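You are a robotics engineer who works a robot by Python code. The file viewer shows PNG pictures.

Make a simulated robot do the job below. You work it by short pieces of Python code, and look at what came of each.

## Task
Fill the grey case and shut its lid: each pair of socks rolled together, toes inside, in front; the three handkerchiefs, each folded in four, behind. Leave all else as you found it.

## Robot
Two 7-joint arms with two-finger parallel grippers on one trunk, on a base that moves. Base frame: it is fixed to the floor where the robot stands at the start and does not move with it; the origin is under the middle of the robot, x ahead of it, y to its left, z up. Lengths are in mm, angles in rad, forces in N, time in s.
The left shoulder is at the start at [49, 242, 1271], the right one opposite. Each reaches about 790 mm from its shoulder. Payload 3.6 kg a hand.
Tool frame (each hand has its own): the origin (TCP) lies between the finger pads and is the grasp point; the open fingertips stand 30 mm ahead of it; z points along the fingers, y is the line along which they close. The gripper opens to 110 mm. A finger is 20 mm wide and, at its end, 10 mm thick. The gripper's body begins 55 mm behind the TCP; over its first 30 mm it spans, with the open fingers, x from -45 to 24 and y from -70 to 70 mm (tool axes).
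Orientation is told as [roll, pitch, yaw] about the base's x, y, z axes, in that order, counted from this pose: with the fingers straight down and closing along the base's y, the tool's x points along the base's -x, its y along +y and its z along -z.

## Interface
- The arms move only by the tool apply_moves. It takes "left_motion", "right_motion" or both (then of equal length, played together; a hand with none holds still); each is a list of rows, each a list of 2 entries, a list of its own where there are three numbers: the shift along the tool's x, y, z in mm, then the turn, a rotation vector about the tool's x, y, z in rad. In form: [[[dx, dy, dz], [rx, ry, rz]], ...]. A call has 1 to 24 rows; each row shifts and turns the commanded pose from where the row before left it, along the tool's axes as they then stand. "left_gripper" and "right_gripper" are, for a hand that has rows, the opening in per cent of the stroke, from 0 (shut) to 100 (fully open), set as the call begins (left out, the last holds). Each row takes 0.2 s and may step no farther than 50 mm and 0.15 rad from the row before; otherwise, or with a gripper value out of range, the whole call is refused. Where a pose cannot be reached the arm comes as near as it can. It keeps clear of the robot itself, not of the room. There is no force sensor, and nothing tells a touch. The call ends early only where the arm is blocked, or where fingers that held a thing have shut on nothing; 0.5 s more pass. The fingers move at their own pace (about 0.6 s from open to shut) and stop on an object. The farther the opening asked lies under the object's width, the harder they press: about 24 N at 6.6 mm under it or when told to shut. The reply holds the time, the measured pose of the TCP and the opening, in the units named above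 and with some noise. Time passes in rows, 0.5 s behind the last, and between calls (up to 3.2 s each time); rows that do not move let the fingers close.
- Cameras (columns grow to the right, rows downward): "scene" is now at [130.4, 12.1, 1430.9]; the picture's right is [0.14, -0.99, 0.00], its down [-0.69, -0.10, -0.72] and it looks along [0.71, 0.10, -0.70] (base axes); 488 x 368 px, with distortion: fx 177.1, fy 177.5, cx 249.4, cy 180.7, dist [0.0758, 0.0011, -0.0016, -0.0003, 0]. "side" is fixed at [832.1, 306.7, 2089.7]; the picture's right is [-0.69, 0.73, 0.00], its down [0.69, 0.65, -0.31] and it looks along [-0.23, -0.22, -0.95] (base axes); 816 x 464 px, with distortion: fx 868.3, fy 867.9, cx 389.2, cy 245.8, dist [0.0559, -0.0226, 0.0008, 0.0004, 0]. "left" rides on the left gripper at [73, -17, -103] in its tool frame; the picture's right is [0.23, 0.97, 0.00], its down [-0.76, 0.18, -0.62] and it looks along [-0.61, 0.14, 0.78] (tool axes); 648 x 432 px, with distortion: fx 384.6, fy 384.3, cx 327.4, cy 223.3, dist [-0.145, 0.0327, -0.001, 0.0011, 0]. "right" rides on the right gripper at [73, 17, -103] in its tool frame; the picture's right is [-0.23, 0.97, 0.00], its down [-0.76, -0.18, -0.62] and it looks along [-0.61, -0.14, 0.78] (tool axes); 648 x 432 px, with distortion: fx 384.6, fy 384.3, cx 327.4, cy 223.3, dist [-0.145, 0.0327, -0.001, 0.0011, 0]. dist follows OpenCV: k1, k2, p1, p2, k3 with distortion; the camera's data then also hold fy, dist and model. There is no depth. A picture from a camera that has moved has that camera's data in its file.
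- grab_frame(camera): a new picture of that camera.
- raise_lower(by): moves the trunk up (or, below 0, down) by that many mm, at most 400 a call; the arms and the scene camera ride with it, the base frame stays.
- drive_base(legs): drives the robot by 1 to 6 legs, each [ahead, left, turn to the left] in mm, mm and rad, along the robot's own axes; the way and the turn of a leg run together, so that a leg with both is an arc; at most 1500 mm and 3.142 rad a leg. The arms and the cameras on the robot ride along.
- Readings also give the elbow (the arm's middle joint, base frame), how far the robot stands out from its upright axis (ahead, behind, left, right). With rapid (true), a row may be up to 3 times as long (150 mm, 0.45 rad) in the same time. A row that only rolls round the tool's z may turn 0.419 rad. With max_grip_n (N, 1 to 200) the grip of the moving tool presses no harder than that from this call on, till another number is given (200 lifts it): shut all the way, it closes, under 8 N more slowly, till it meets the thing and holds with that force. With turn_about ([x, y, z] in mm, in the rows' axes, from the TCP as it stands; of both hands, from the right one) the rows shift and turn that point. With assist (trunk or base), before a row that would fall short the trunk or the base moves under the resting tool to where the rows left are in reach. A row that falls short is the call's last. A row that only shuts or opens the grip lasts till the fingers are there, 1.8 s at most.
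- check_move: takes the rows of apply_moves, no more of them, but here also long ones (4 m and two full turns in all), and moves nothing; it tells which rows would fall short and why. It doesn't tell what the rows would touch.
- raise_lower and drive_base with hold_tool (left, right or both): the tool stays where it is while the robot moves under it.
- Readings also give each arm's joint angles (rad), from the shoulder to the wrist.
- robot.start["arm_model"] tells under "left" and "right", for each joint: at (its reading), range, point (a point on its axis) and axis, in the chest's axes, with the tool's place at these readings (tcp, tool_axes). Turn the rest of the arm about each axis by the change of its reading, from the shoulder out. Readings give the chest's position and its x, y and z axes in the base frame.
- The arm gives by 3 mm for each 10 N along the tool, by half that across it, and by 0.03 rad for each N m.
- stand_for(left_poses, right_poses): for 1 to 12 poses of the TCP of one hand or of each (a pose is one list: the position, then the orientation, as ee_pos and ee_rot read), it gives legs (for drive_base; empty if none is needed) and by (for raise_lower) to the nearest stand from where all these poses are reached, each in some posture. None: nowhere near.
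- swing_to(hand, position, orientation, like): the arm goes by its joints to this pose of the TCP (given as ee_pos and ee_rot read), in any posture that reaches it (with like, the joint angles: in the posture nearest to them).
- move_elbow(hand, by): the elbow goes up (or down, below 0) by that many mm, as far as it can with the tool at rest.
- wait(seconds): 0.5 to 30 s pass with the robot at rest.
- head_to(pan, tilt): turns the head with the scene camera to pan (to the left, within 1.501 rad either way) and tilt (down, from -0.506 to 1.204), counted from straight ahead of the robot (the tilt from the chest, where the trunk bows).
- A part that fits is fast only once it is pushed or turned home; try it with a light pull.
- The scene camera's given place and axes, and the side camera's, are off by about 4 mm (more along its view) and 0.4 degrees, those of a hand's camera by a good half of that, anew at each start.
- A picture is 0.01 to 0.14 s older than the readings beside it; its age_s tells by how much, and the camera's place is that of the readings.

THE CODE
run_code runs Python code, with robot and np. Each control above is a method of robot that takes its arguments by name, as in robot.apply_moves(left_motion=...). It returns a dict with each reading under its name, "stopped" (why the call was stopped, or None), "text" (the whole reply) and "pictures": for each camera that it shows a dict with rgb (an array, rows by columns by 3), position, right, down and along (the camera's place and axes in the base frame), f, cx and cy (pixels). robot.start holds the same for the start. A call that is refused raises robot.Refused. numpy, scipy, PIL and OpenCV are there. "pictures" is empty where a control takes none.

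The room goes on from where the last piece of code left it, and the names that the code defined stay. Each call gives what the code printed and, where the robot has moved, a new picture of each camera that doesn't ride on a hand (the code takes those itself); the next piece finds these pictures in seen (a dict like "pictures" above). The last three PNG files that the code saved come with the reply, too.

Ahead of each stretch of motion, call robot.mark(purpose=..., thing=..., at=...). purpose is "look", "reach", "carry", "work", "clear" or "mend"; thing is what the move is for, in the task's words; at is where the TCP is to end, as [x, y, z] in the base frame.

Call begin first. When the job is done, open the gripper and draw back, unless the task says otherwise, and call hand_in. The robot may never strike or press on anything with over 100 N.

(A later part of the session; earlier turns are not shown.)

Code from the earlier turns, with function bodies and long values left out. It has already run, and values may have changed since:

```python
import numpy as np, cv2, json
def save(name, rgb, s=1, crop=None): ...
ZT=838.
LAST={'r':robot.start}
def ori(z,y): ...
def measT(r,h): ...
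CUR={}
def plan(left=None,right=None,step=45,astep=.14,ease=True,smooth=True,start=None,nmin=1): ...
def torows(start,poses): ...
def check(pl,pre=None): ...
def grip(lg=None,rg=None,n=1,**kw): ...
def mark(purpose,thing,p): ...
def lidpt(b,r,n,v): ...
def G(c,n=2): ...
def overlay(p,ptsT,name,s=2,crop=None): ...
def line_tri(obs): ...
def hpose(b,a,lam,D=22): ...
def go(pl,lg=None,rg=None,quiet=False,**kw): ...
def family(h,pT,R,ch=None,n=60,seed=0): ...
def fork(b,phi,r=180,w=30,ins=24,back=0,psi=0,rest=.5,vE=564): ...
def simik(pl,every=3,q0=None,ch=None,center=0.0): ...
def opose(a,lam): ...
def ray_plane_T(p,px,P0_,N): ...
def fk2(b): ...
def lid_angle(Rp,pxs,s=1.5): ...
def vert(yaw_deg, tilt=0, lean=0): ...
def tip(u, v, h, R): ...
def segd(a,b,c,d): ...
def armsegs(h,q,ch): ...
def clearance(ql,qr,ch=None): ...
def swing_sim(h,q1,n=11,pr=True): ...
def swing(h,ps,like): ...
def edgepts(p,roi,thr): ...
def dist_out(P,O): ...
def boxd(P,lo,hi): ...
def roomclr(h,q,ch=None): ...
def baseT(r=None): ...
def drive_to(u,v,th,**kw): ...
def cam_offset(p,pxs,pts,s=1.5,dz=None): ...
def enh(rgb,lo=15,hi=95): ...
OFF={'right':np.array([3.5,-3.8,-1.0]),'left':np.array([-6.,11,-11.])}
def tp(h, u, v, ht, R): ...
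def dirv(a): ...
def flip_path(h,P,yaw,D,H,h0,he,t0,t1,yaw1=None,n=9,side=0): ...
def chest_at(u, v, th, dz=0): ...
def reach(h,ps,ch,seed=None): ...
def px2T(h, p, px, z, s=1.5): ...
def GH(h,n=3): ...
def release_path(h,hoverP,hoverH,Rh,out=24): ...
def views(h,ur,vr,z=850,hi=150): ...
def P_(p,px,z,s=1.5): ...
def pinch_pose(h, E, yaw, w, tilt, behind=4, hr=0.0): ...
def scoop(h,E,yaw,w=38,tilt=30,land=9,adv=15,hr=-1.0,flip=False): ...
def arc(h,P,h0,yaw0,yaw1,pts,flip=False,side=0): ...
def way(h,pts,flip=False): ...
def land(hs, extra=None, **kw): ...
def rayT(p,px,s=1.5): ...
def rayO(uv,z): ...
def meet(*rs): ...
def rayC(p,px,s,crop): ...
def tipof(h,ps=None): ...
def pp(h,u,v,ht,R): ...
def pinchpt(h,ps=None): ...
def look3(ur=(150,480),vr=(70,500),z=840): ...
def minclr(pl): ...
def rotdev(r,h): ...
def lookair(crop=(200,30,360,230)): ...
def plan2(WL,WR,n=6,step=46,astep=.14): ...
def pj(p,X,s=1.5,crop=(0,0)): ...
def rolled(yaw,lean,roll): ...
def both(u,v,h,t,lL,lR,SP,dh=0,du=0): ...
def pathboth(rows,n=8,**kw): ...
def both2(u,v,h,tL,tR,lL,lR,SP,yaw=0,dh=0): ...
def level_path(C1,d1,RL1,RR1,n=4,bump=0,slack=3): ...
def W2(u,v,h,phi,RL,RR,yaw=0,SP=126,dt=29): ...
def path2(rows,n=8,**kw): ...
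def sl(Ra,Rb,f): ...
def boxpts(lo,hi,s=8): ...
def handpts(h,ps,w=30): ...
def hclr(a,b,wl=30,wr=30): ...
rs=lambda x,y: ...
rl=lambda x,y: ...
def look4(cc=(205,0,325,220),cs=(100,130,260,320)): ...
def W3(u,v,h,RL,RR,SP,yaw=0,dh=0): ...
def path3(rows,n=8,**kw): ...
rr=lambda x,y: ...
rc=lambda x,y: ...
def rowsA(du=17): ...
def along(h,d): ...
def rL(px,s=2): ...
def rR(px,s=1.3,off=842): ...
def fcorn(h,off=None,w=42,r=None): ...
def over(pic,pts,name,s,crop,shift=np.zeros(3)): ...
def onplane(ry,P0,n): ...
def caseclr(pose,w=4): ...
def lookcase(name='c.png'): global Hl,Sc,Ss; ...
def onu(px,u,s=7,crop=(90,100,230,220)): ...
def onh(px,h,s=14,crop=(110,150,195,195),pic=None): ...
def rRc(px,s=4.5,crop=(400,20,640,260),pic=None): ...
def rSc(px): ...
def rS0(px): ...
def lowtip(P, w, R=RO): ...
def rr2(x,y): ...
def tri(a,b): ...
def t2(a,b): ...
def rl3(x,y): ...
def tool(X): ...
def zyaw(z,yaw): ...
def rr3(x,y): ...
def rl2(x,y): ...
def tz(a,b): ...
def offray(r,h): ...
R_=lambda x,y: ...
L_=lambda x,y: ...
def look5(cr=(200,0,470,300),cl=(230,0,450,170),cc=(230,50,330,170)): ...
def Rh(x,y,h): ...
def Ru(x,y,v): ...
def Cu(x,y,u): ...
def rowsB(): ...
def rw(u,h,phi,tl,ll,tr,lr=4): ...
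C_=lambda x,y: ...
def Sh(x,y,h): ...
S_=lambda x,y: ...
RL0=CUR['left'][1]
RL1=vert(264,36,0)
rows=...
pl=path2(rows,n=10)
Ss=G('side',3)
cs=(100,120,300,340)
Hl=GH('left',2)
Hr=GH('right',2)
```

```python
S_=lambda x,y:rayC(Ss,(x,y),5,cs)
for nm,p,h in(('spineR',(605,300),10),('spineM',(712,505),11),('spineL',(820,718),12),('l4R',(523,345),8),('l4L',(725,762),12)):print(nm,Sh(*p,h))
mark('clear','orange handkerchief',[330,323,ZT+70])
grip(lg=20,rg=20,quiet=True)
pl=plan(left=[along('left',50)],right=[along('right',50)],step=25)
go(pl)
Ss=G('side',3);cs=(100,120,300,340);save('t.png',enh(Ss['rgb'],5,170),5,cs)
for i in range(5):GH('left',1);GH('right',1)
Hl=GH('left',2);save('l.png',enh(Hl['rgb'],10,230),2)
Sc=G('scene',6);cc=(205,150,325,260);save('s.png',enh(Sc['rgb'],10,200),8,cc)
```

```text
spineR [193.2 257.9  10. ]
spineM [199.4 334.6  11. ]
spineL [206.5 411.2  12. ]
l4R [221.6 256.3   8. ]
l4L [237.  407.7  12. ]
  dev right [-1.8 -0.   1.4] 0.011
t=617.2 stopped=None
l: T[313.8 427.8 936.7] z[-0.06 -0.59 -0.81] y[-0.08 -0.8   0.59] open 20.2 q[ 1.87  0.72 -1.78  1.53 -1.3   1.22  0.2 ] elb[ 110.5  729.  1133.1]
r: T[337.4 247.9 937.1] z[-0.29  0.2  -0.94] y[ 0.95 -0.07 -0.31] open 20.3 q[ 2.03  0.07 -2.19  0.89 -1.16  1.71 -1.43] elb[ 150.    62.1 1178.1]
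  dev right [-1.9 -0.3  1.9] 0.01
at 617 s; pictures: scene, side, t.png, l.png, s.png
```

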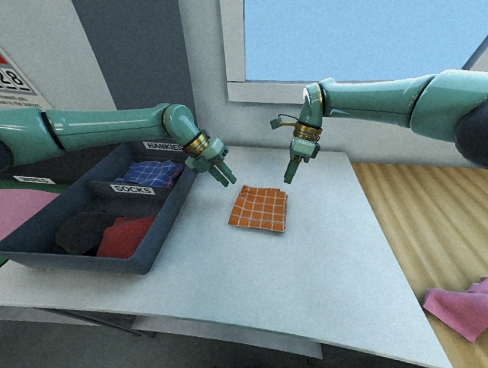

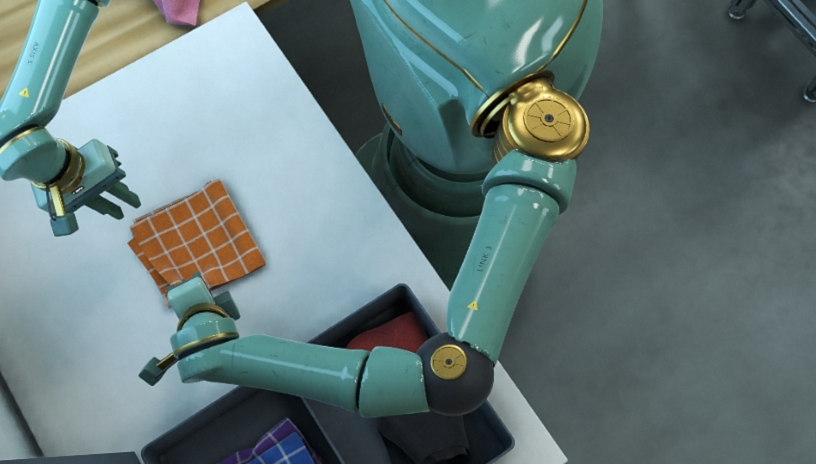

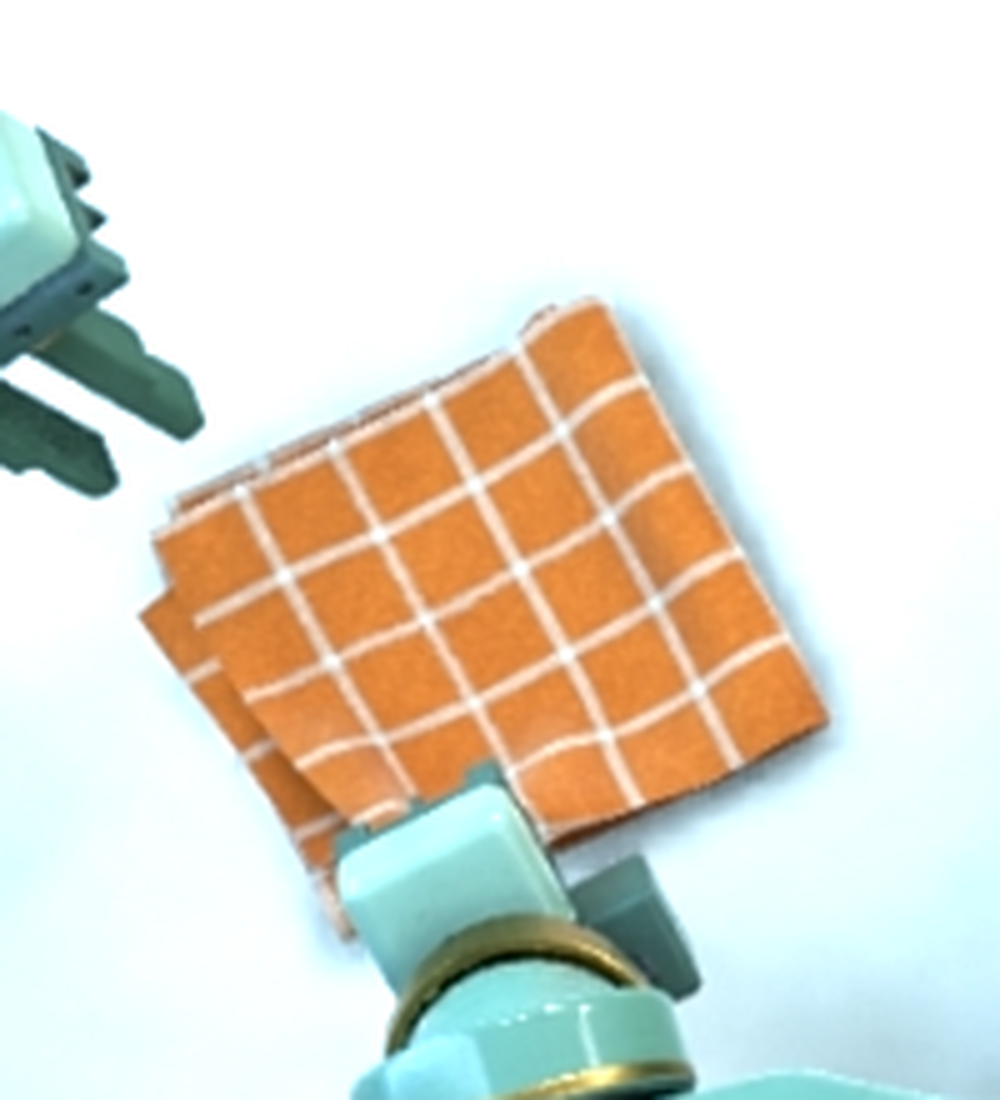

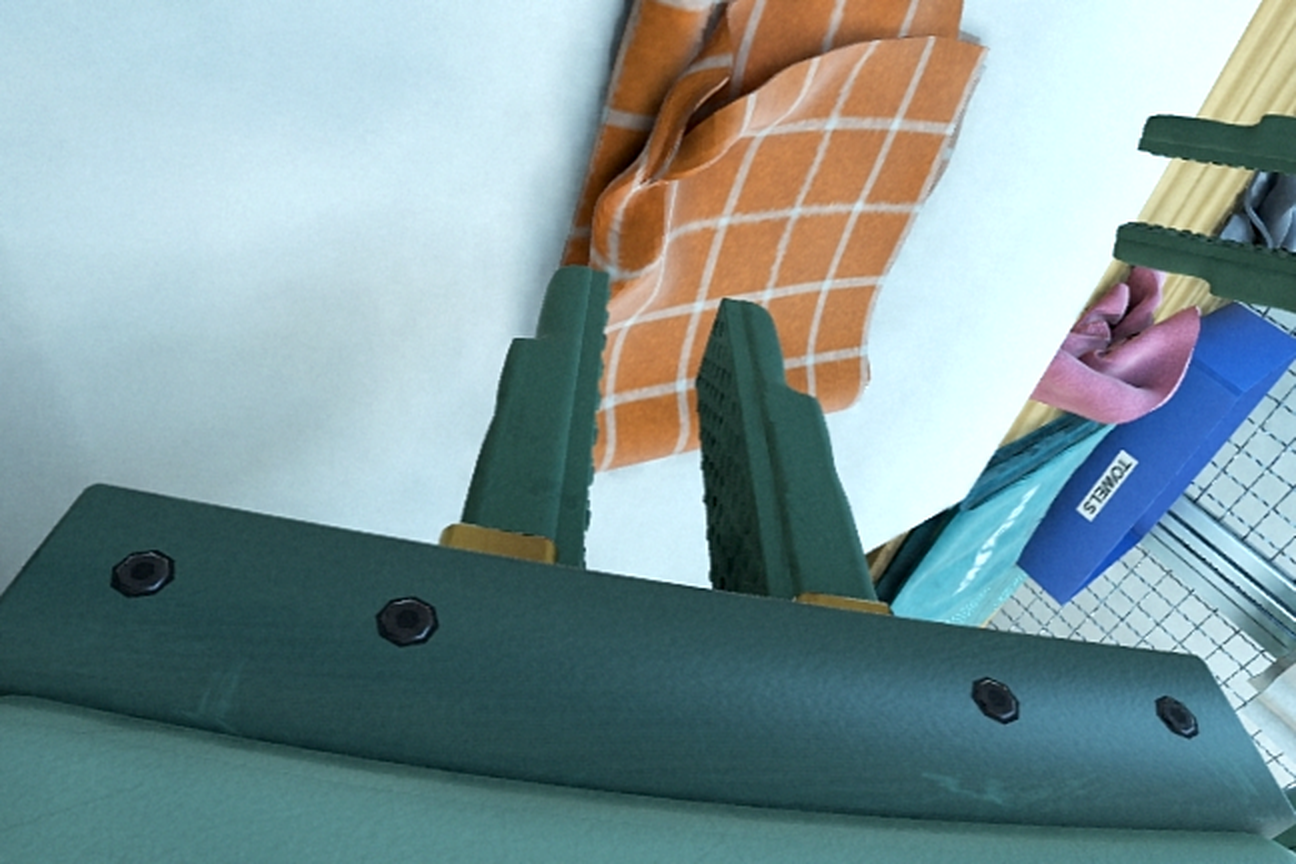

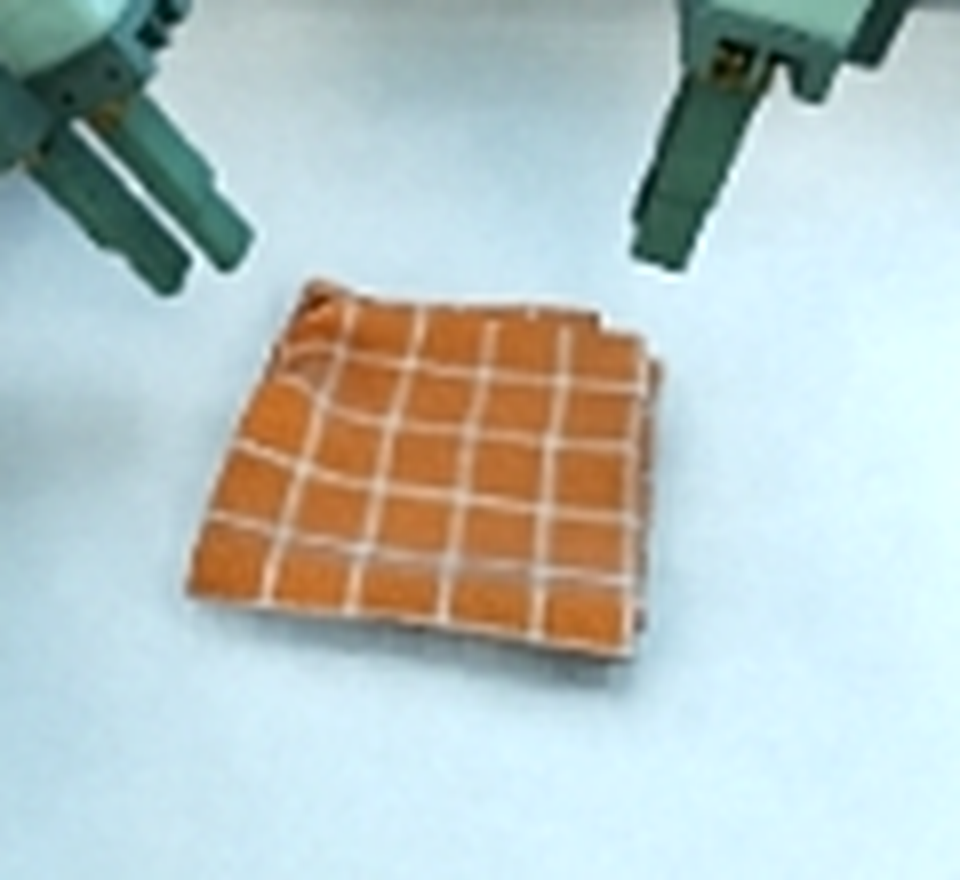

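```python
OFF['left']=np.array([0,9,-12.])
RS=vert(-5,3,2)
pl=plan(left=[tp('left',255,440,88,sl(CUR['left'][1],vert(180,-25,18),.55)),tp('left',205,440,85,vert(180,-25,18))],right=[tp('right',255,268,66,sl(CUR['right'][1],RS,.6)),tp('right',207,274.5,26,RS)])
print(len(pl['left']),[hclr(a,b,58,30)[0] for a,b in zip(pl['left'],pl['right'])],min(min(caseclr(a,58).values()) for a in pl['left']))
t=check(pl)
if 'every row' in t:
    mark('reach','folded orange handkerchief',[207,274,ZT]);go(pl,lg=58,rg=30)
Ss=G('side',3);cs=(100,120,300,340);save('t.png',enh(Ss['rgb'],5,170),5,cs)
for i in range(5):GH('left',1);GH('right',1)
Hl=GH('left',2);save('l.png',enh(Hl['rgb'],10,230),2)
Hr=GH('right',2);save('r.png',enh(Hr['rgb'],10,230),2)
```

```text
14 [np.float64(94.6), np.float64(91.0), np.float64(89.3), np.float64(89.1), np.float64(90.1), np.float64(76.9), np.float64(63.6), np.float64(50.4), np.float64(39.2), np.float64(34.2), np.float64(35.7), np.float64(40.3), np.float64(47.2), np.float64(51.8)] 31
check: every row is in reach
t=620.3 stopped=None
l: T[192.9 439.2 960.2] z[ 0.4  -0.31 -0.86] y[-0.91 -0.   -0.42] open 58.1 q[ 2.24  0.88 -2.05  2.42 -2.23  1.12 -0.26] elb[  58.8  771.8 1200.9]
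r: T[199.4 277.4 896.6] z[ 0.05  0.04 -1.  ] y[ 0.99 -0.09  0.05] open 30.4 q[ 2.33  0.1  -2.28  1.88 -1.43  0.96 -0.32] elb[ 119.5   51.7 1263. ]
  dev right [-2.5  0.   1.7] 0.008
at 620 s; pictures: scene, side, t.png, l.png, r.png
```

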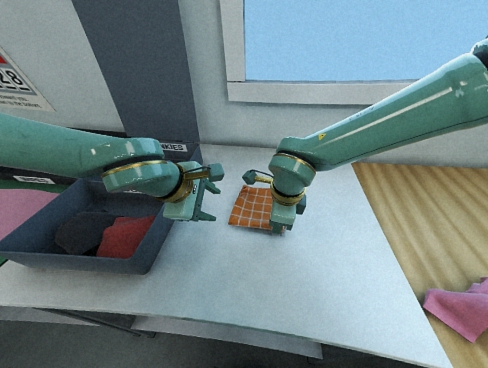

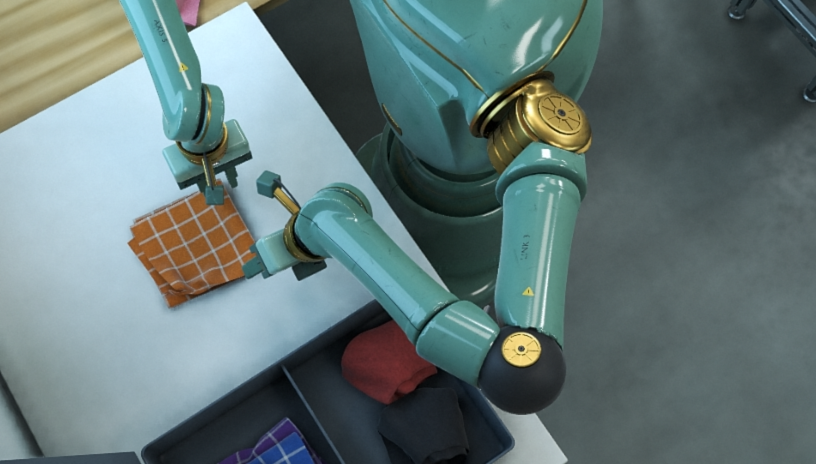

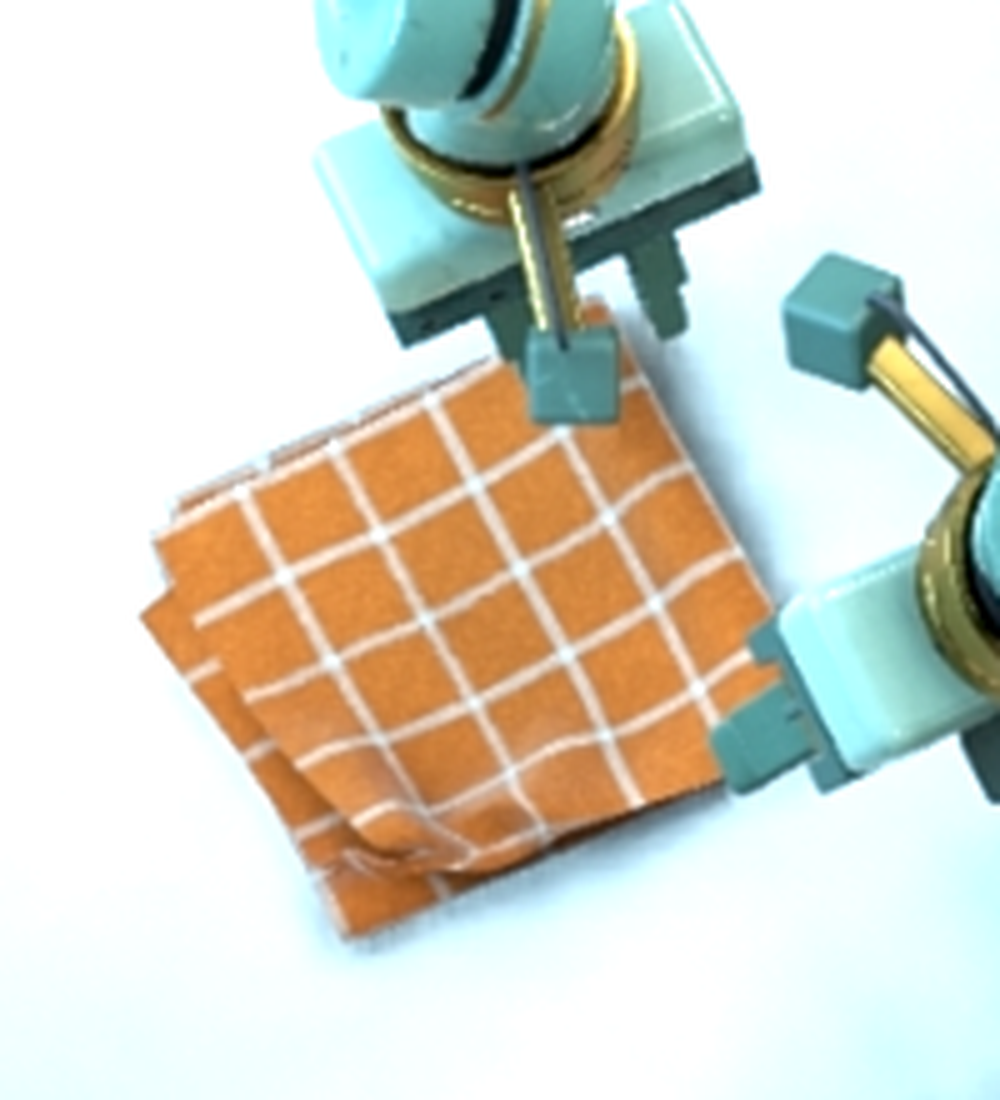

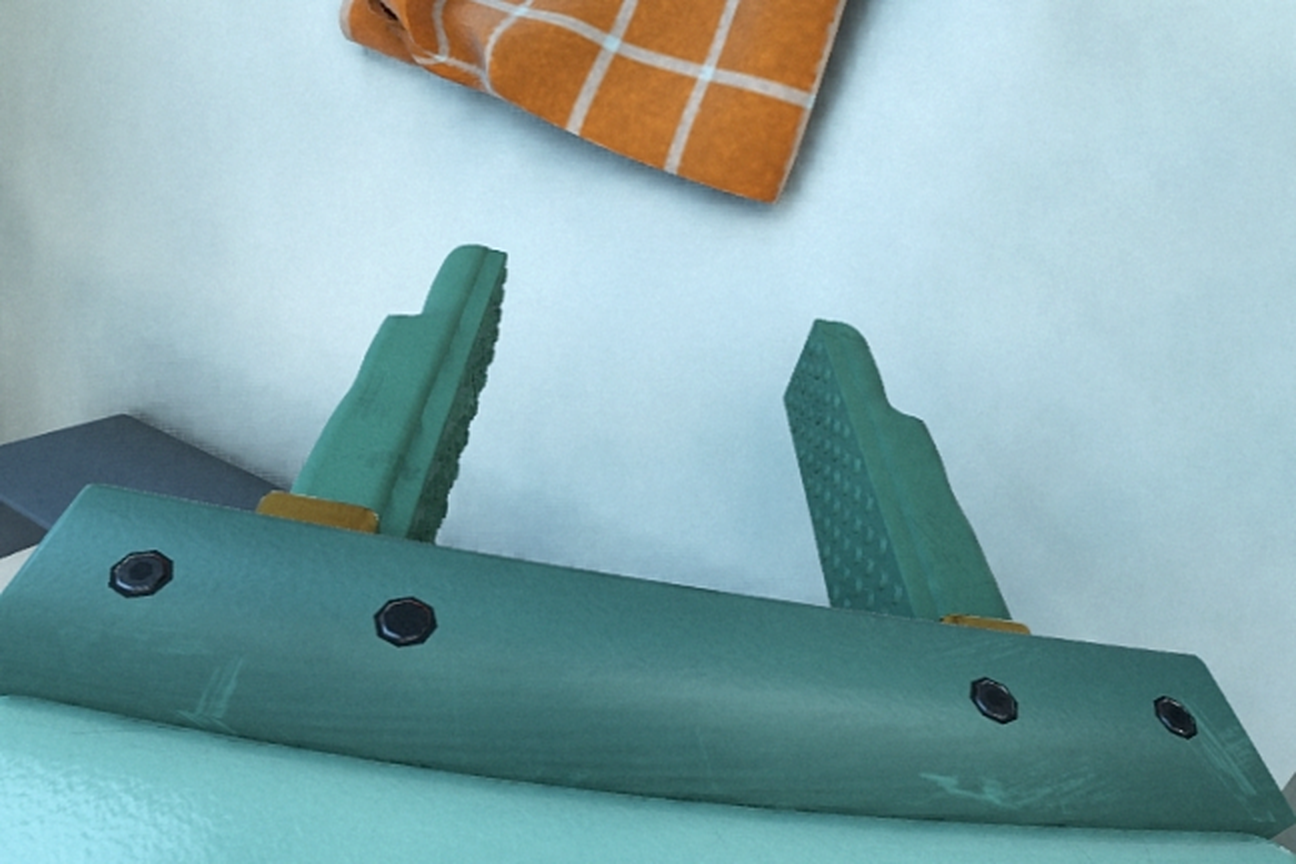

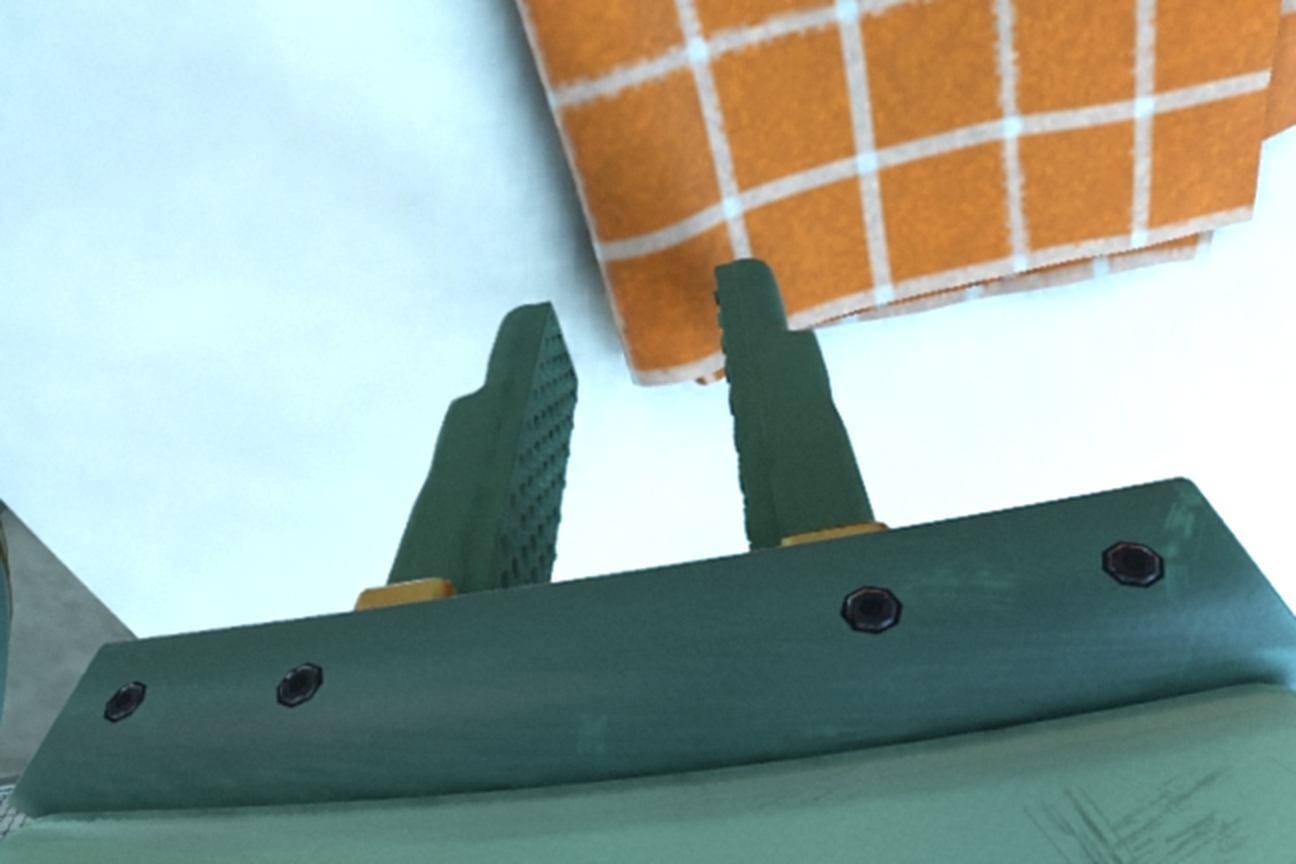

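```python
R_=lambda x,y:offray(rayT(Hr,(x,y),2),'right')
S_=lambda x,y:rayC(Ss,(x,y),5,cs)
print('corner',Rh(636,383,8),Rh(636,383,12),'inner',Rh(698,381,5),'spine l1',Rh(603,255,10),Rh(555,102,10))
print(meet(R_(636,383),S_(598,298)),meet(R_(603,255),S_(645,380)),meet(R_(732,207),S_(562,430)),meet(R_(698,50),S_(608,518)),meet(R_(868,160),S_(476,485)))
m=measT(LAST['r'],'right');print('true tip',m[0]+30*m[1][:,2]+OFF['right']-[0,0,ZT])
```

```text
corner [195.4 248.8   8. ] [196.1 251.1  12. ] inner [209.1 242.6   5. ] spine l1 [199.5 282.1  10. ] [201.6 314.4  10. ]
(array([196.9, 260.6,  24.5]), [2.6, 2.6]) (array([193. , 266.4, -36.1]), [1.1, 1.1]) (array([226.8, 277.2, -11.2]), [2.4, 2.4]) (array([229.2, 312.3,  -8.8]), [1.9, 1.9]) (array([256.9, 285.1,   5.7]), [2.6, 2.6])
true tip [204.42726745 274.72275901  27.66243215]
at 620 s; pictures: none, as the robot has not moved
```

```python
mark('reach','folded orange handkerchief',[210,269,ZT])
d=land({'right':((211.5,269.5),RS,-4.5)})
r=grip(rg=0)
for i in range(3):GH('right',1)
Hr=GH('right',2);save('r.png',enh(Hr['rgb'],10,230),2)
Ss=G('side',3);cs=(100,120,300,340);save('t.png',enh(Ss['rgb'],5,170),5,cs)
```

```text
dev right [-2.   0.6  4. ] 0.007
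press {'right': 4.0}
t=621.8 stopped=None
l: T[192.1 439.6 959.8] z[ 0.4  -0.31 -0.86] y[-0.91 -0.   -0.42] open 58.1 q[ 2.24  0.88 -2.04  2.42 -2.23  1.12 -0.26] elb[  58.8  771.8 1200.9]
r: T[204.4 273.4 868.8] z[ 0.06  0.04 -1.  ] y[ 0.99 -0.09  0.06] open 12.6 q[ 2.27  0.09 -2.32  1.86 -1.48  0.9  -0.27] elb[ 127.8   55.7 1245.9]
  dev right [-2.   1.   4.4] 0.009
at 622 s; pictures: scene, side, r.png, t.png
```

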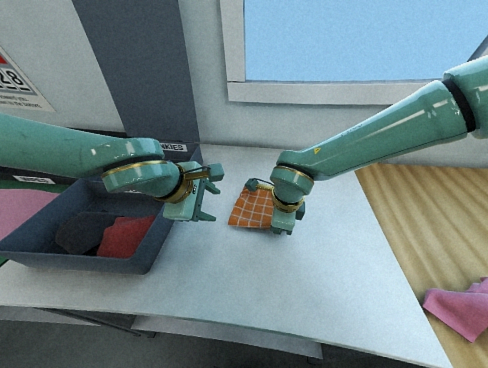

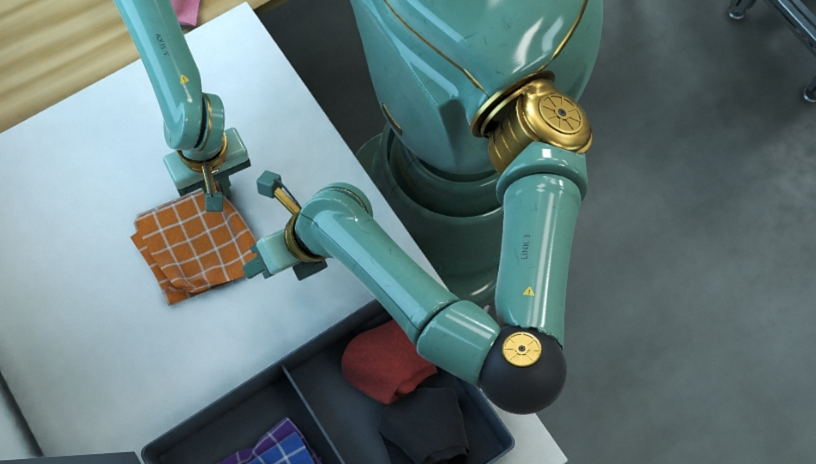

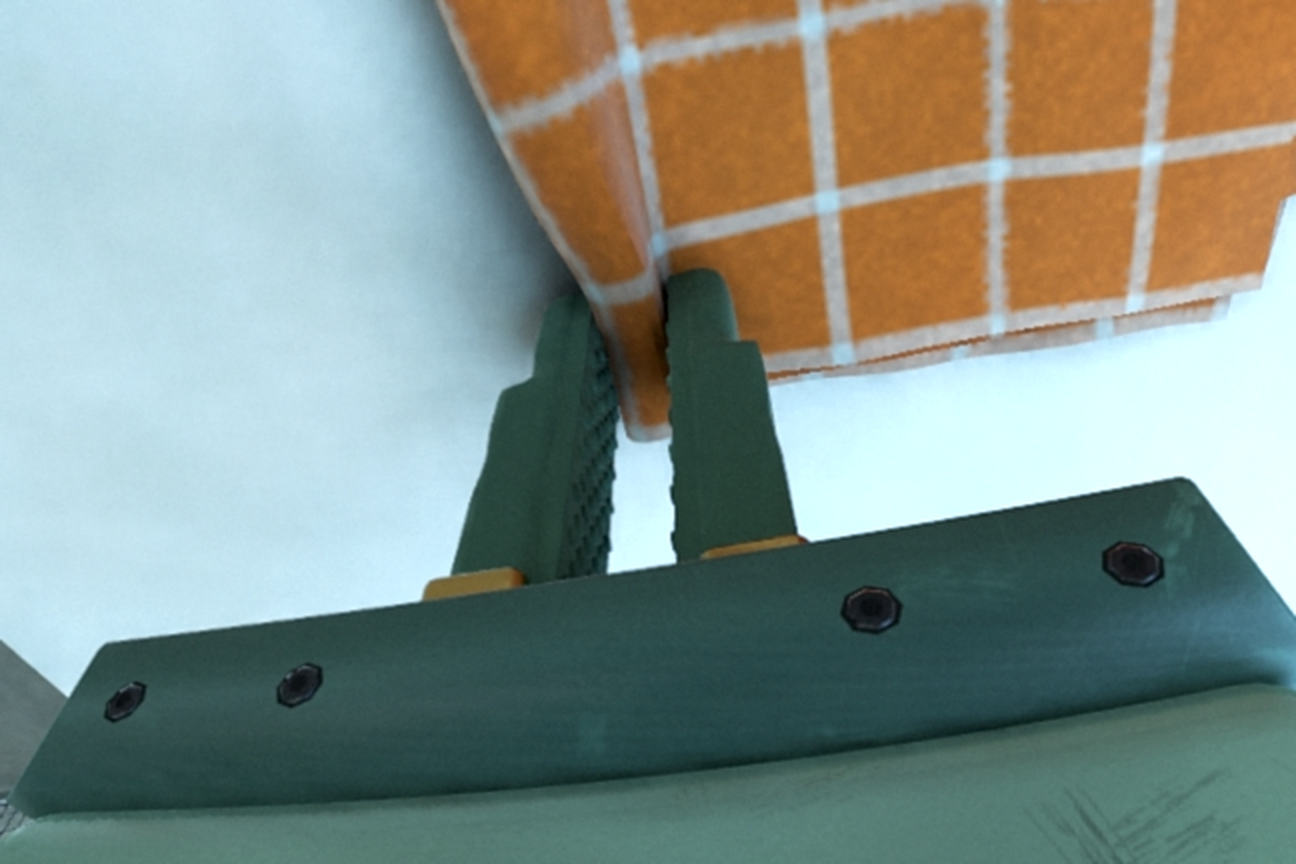

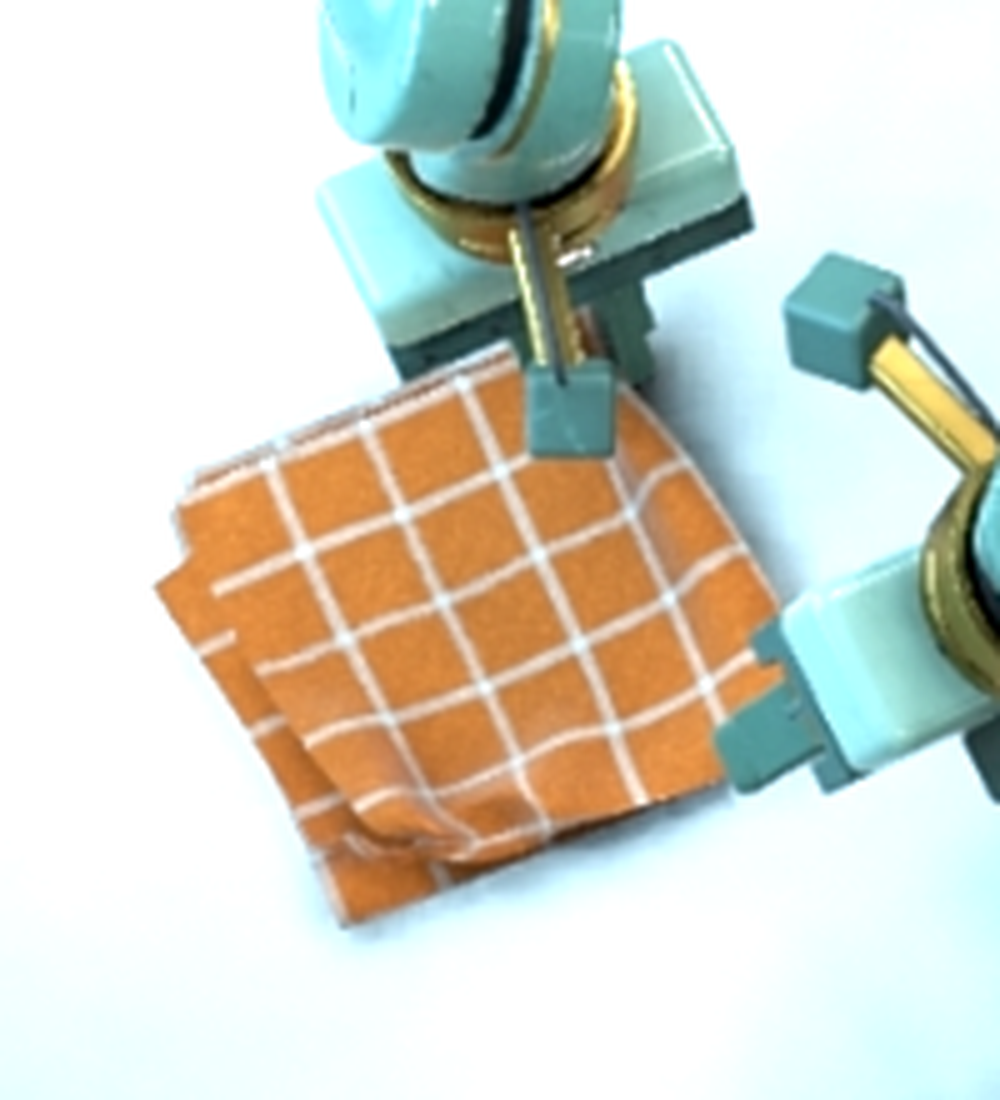

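```python
r=go({'right':[tp('right',211.5,269.5,-2.5,RS),tp('right',211.5,269.5,-1,RS),tp('right',211.5,269.5,-1,RS)]},rg=0)
for i in range(3):GH('right',1)
Hr=GH('right',2);save('r.png',enh(Hr['rgb'],10,230),2)
```

```text
t=622.5 stopped=None
l: T[192.6 439.5 959.8] z[ 0.4  -0.31 -0.86] y[-0.91 -0.   -0.42] open 58.1 q[ 2.24  0.88 -2.04  2.42 -2.23  1.12 -0.26] elb[  58.8  771.8 1200.9]
r: T[204.  273.2 869.6] z[ 0.06  0.04 -1.  ] y[ 0.99 -0.09  0.05] open 12.4 q[ 2.28  0.09 -2.32  1.86 -1.48  0.91 -0.28] elb[ 128.2   54.8 1246.9]
  dev right [-2.4  0.8  1.7] 0.007
at 623 s; pictures: scene, side, r.png
```

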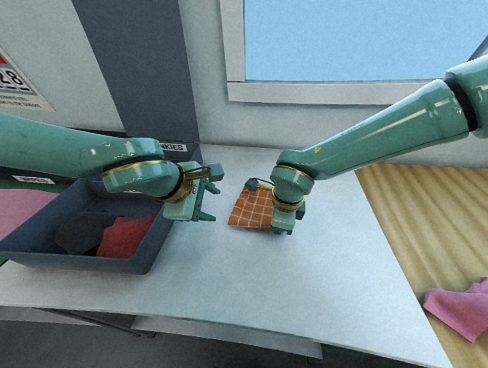

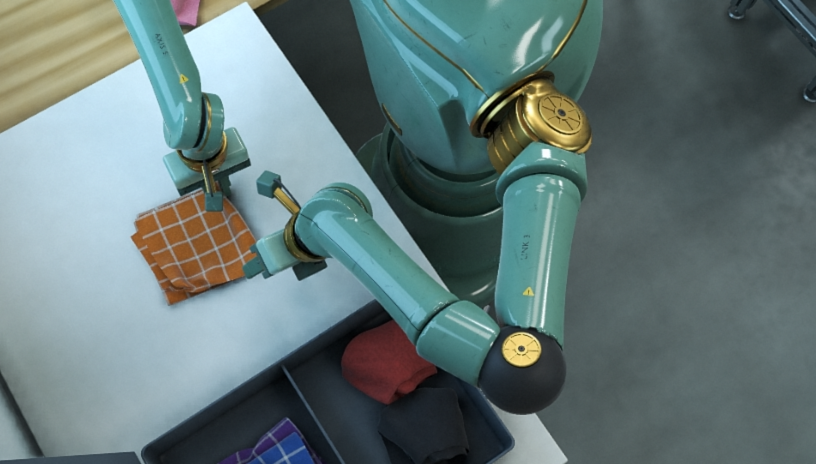

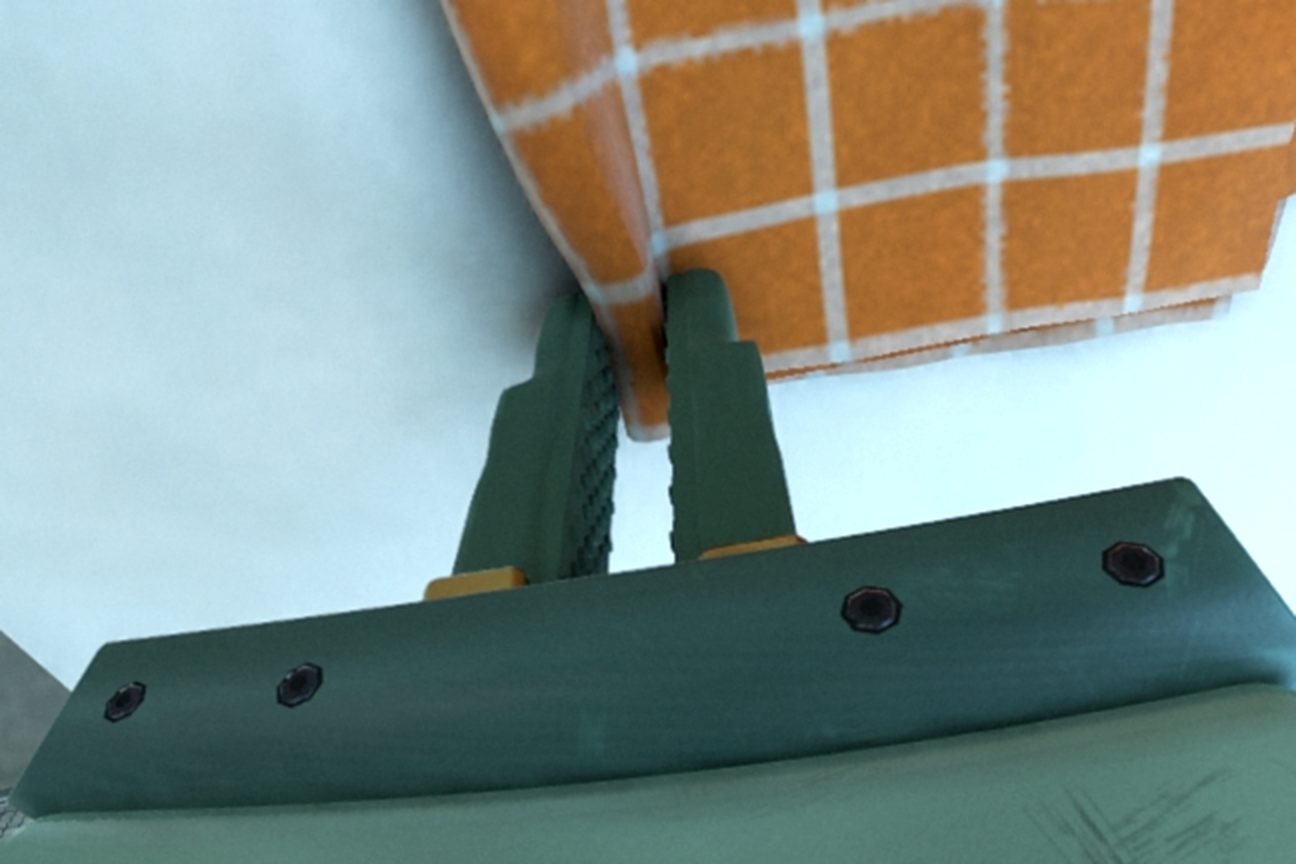

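```python
mark('carry','folded orange handkerchief',[213,274,ZT+60])
pl=plan(right=[tp('right',211.5,270,15,vert(-5,3,8)),tp('right',212,272,40,vert(-4,4,24)),tp('right',213,274,60,vert(-3,5,38))],step=20,astep=.12)
print(len(pl['right']),min(hclr(CUR['left'],b,58,12)[0] for b in pl['right']))
t=check(pl)
if 'every row' in t:go(pl)
for i in range(3):GH('right',1);GH('left',1)
Hr=GH('right',2);save('r.png',enh(Hr['rgb'],10,230),2)
Ss=G('side',3);cs=(100,120,300,340);save('t.png',enh(Ss['rgb'],5,170),5,cs)
Sc=G('scene',6);cc=(205,150,325,260);save('s.png',enh(Sc['rgb'],10,200),8,cc)
```

```text
7 61.6
check: every row is in reach
t=624.3 stopped=None
l: T[192.6 439.4 959.8] z[ 0.4  -0.31 -0.86] y[-0.91 -0.01 -0.42] open 58.1 q[ 2.24  0.88 -2.04  2.42 -2.23  1.12 -0.26] elb[  58.8  771.8 1200.9]
r: T[204.5 259.5 924.3] z[ 0.1   0.62 -0.78] y[ 0.99 -0.05  0.09] open 12.2 q[ 2.17  0.63 -2.18  2.09 -1.47  0.49 -0.45] elb[  93.3 -101.  1200.9]
  dev right [-2.   0.   1.7] 0.01
at 624 s; pictures: scene, side, r.png, t.png, s.png
```

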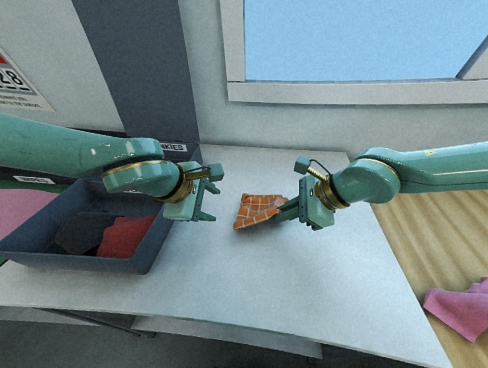

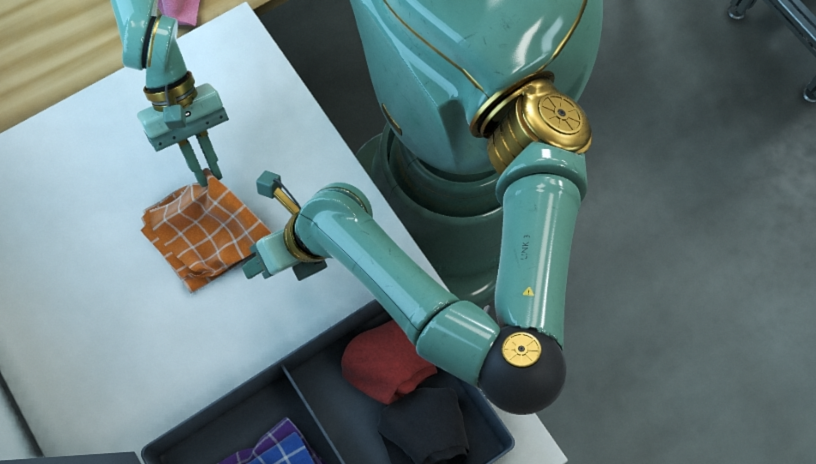

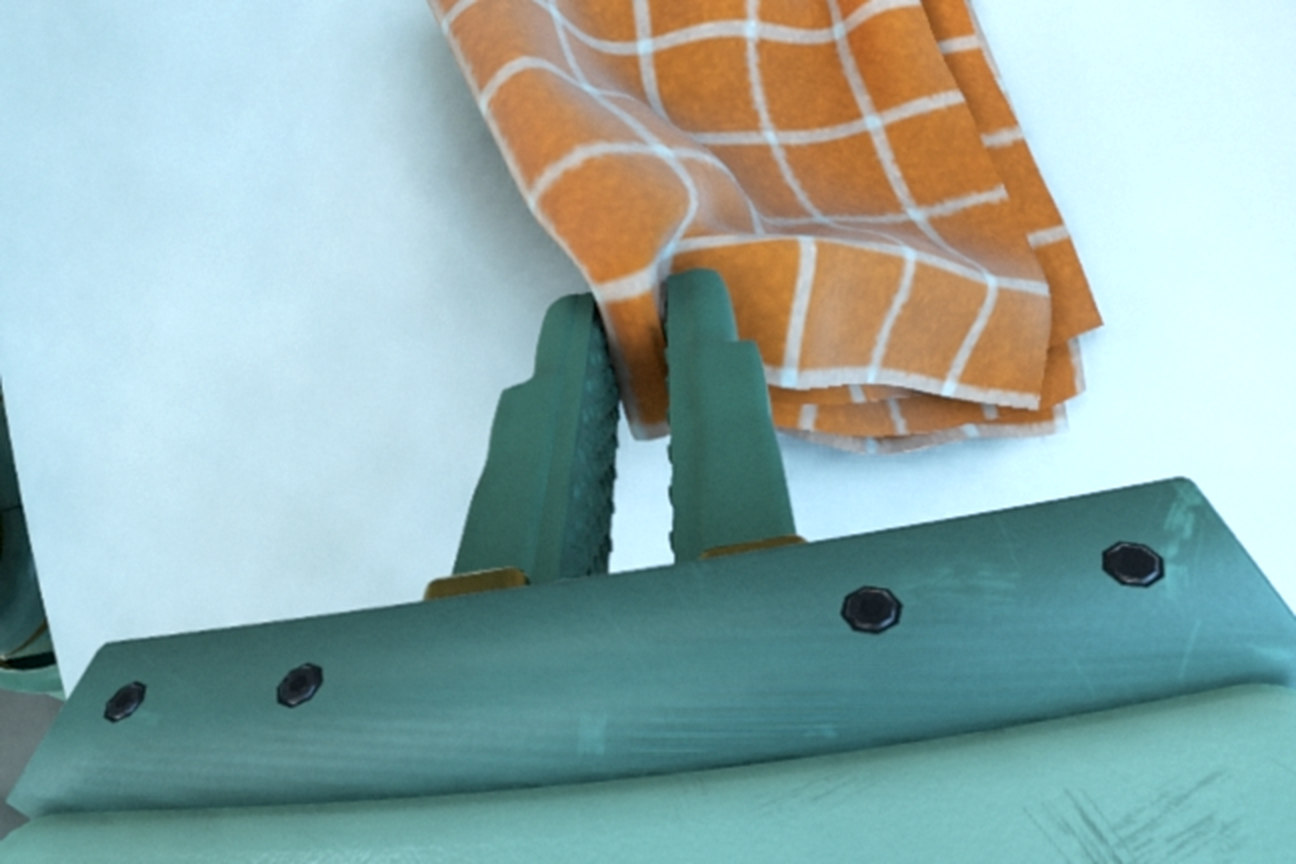

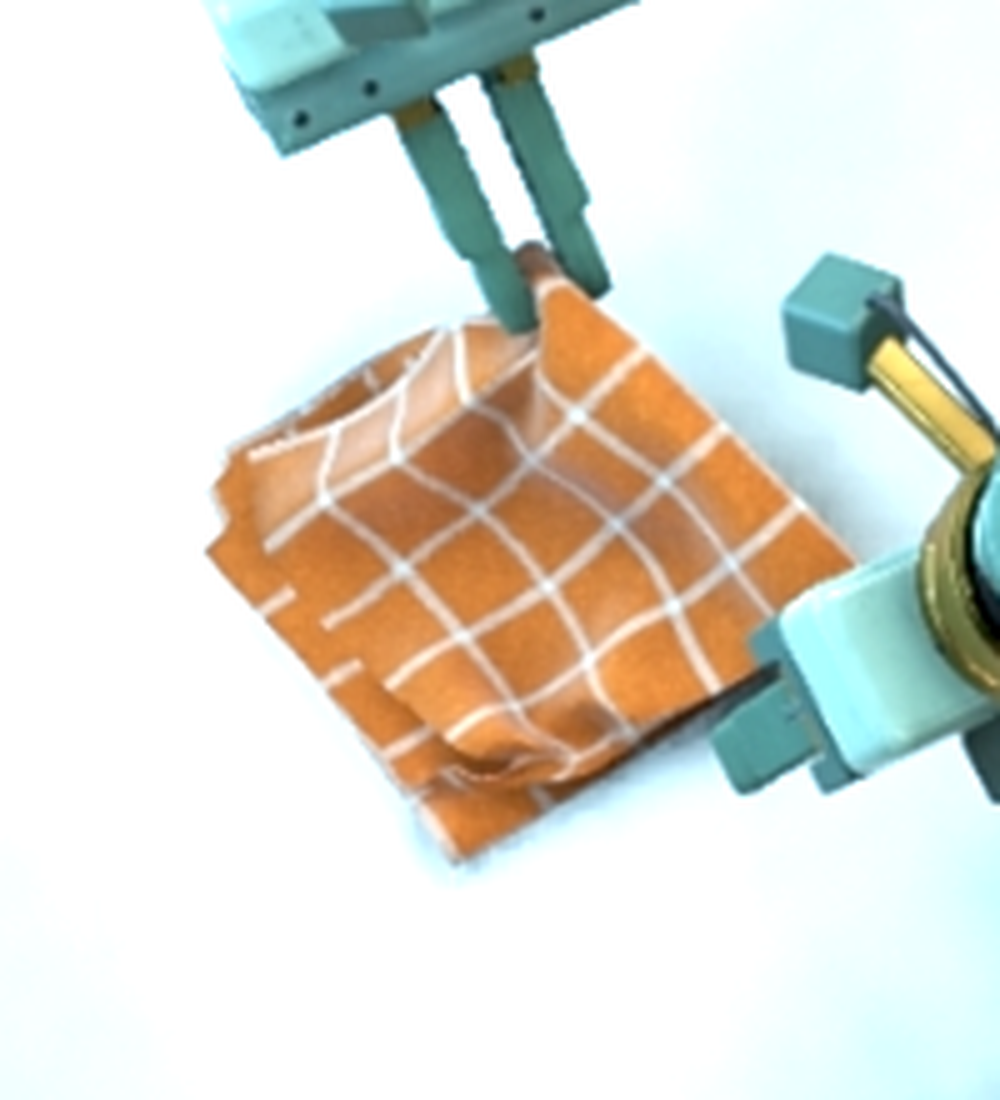

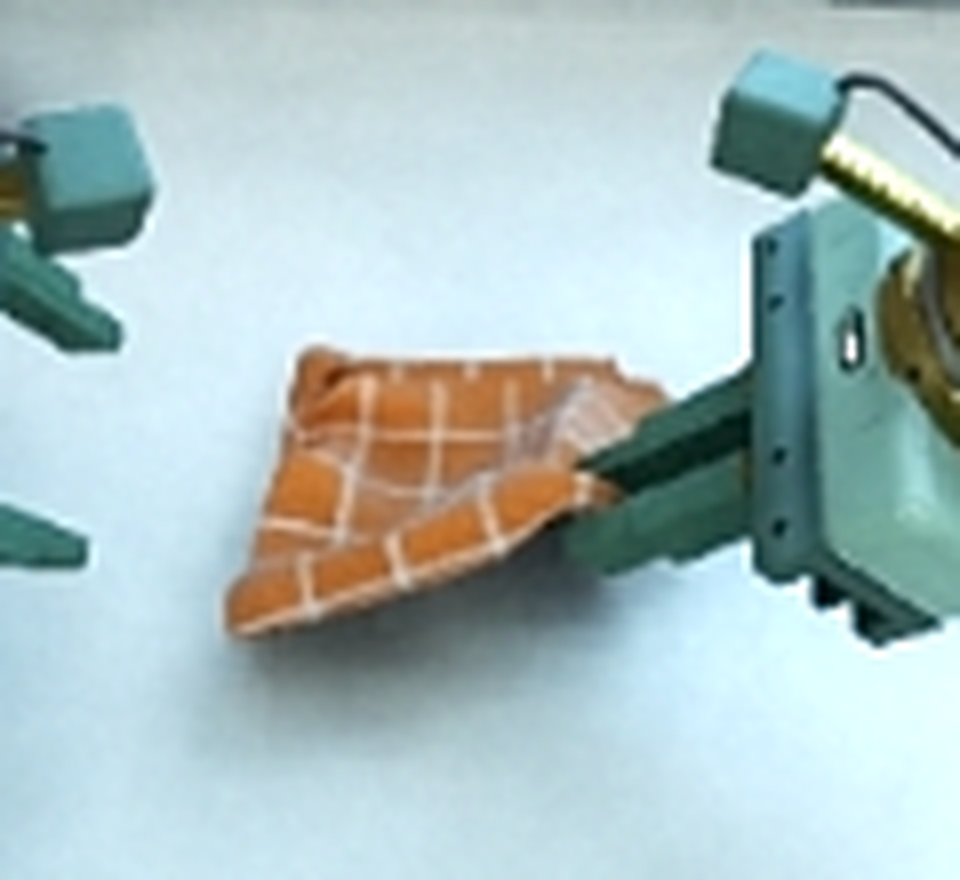

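```python
S_=lambda x,y:rayC(Ss,(x,y),5,cs);C_=lambda x,y:rayC(Sc,(x,y),8,cc)
for nm,c,s in(('l1',(585,500),(557,281)),('l2',(498,548),(646,348)),('l3',(406,586),(726,428)),('l4',(312,613),(801,505)),('top2',(487,490),(577,415)),('top3',(388,535),(665,482)),('top4',(300,560),(733,567)),('b2',(437,495),(618,523)),('b4',(342,537),(675,607)),('farL',(320,352),(458,858)),('farR',(615,362),(208,550))):print(nm,meet(C_(*c),S_(*s)))
Hl=GH('left',2);save('l.png',enh(Hl['rgb'],10,230),2)
```

```text
l1 (array([205.3, 280.1,  82.2]), [1.4, 1.4])
l2 (array([193.5, 305.9,  68.9]), [0.9, 0.9])
l3 (array([185.7, 333.9,  54.3]), [0.6, 0.6])
l4 (array([178.7, 363. ,  44.6]), [0.7, 0.7])
top2 (array([220.4, 310.1,  61.5]), [1.1, 1.1])
top3 (array([207.8, 339.8,  51.1]), [3.0, 3.0])
top4 (array([203.6, 368.7,  38.3]), [3.2, 3.2])
b2 (array([229. , 331.3,  38.8]), [4.5, 4.5])
b4 (array([225.2, 360. ,  18.4]), [0.3, 0.3])
farL (array([319.7, 384.5,   4.7]), [3.5, 3.5])
farR (array([334. , 260.5,   1.4]), [0.4, 0.4])
at 624 s; pictures: l.png
```

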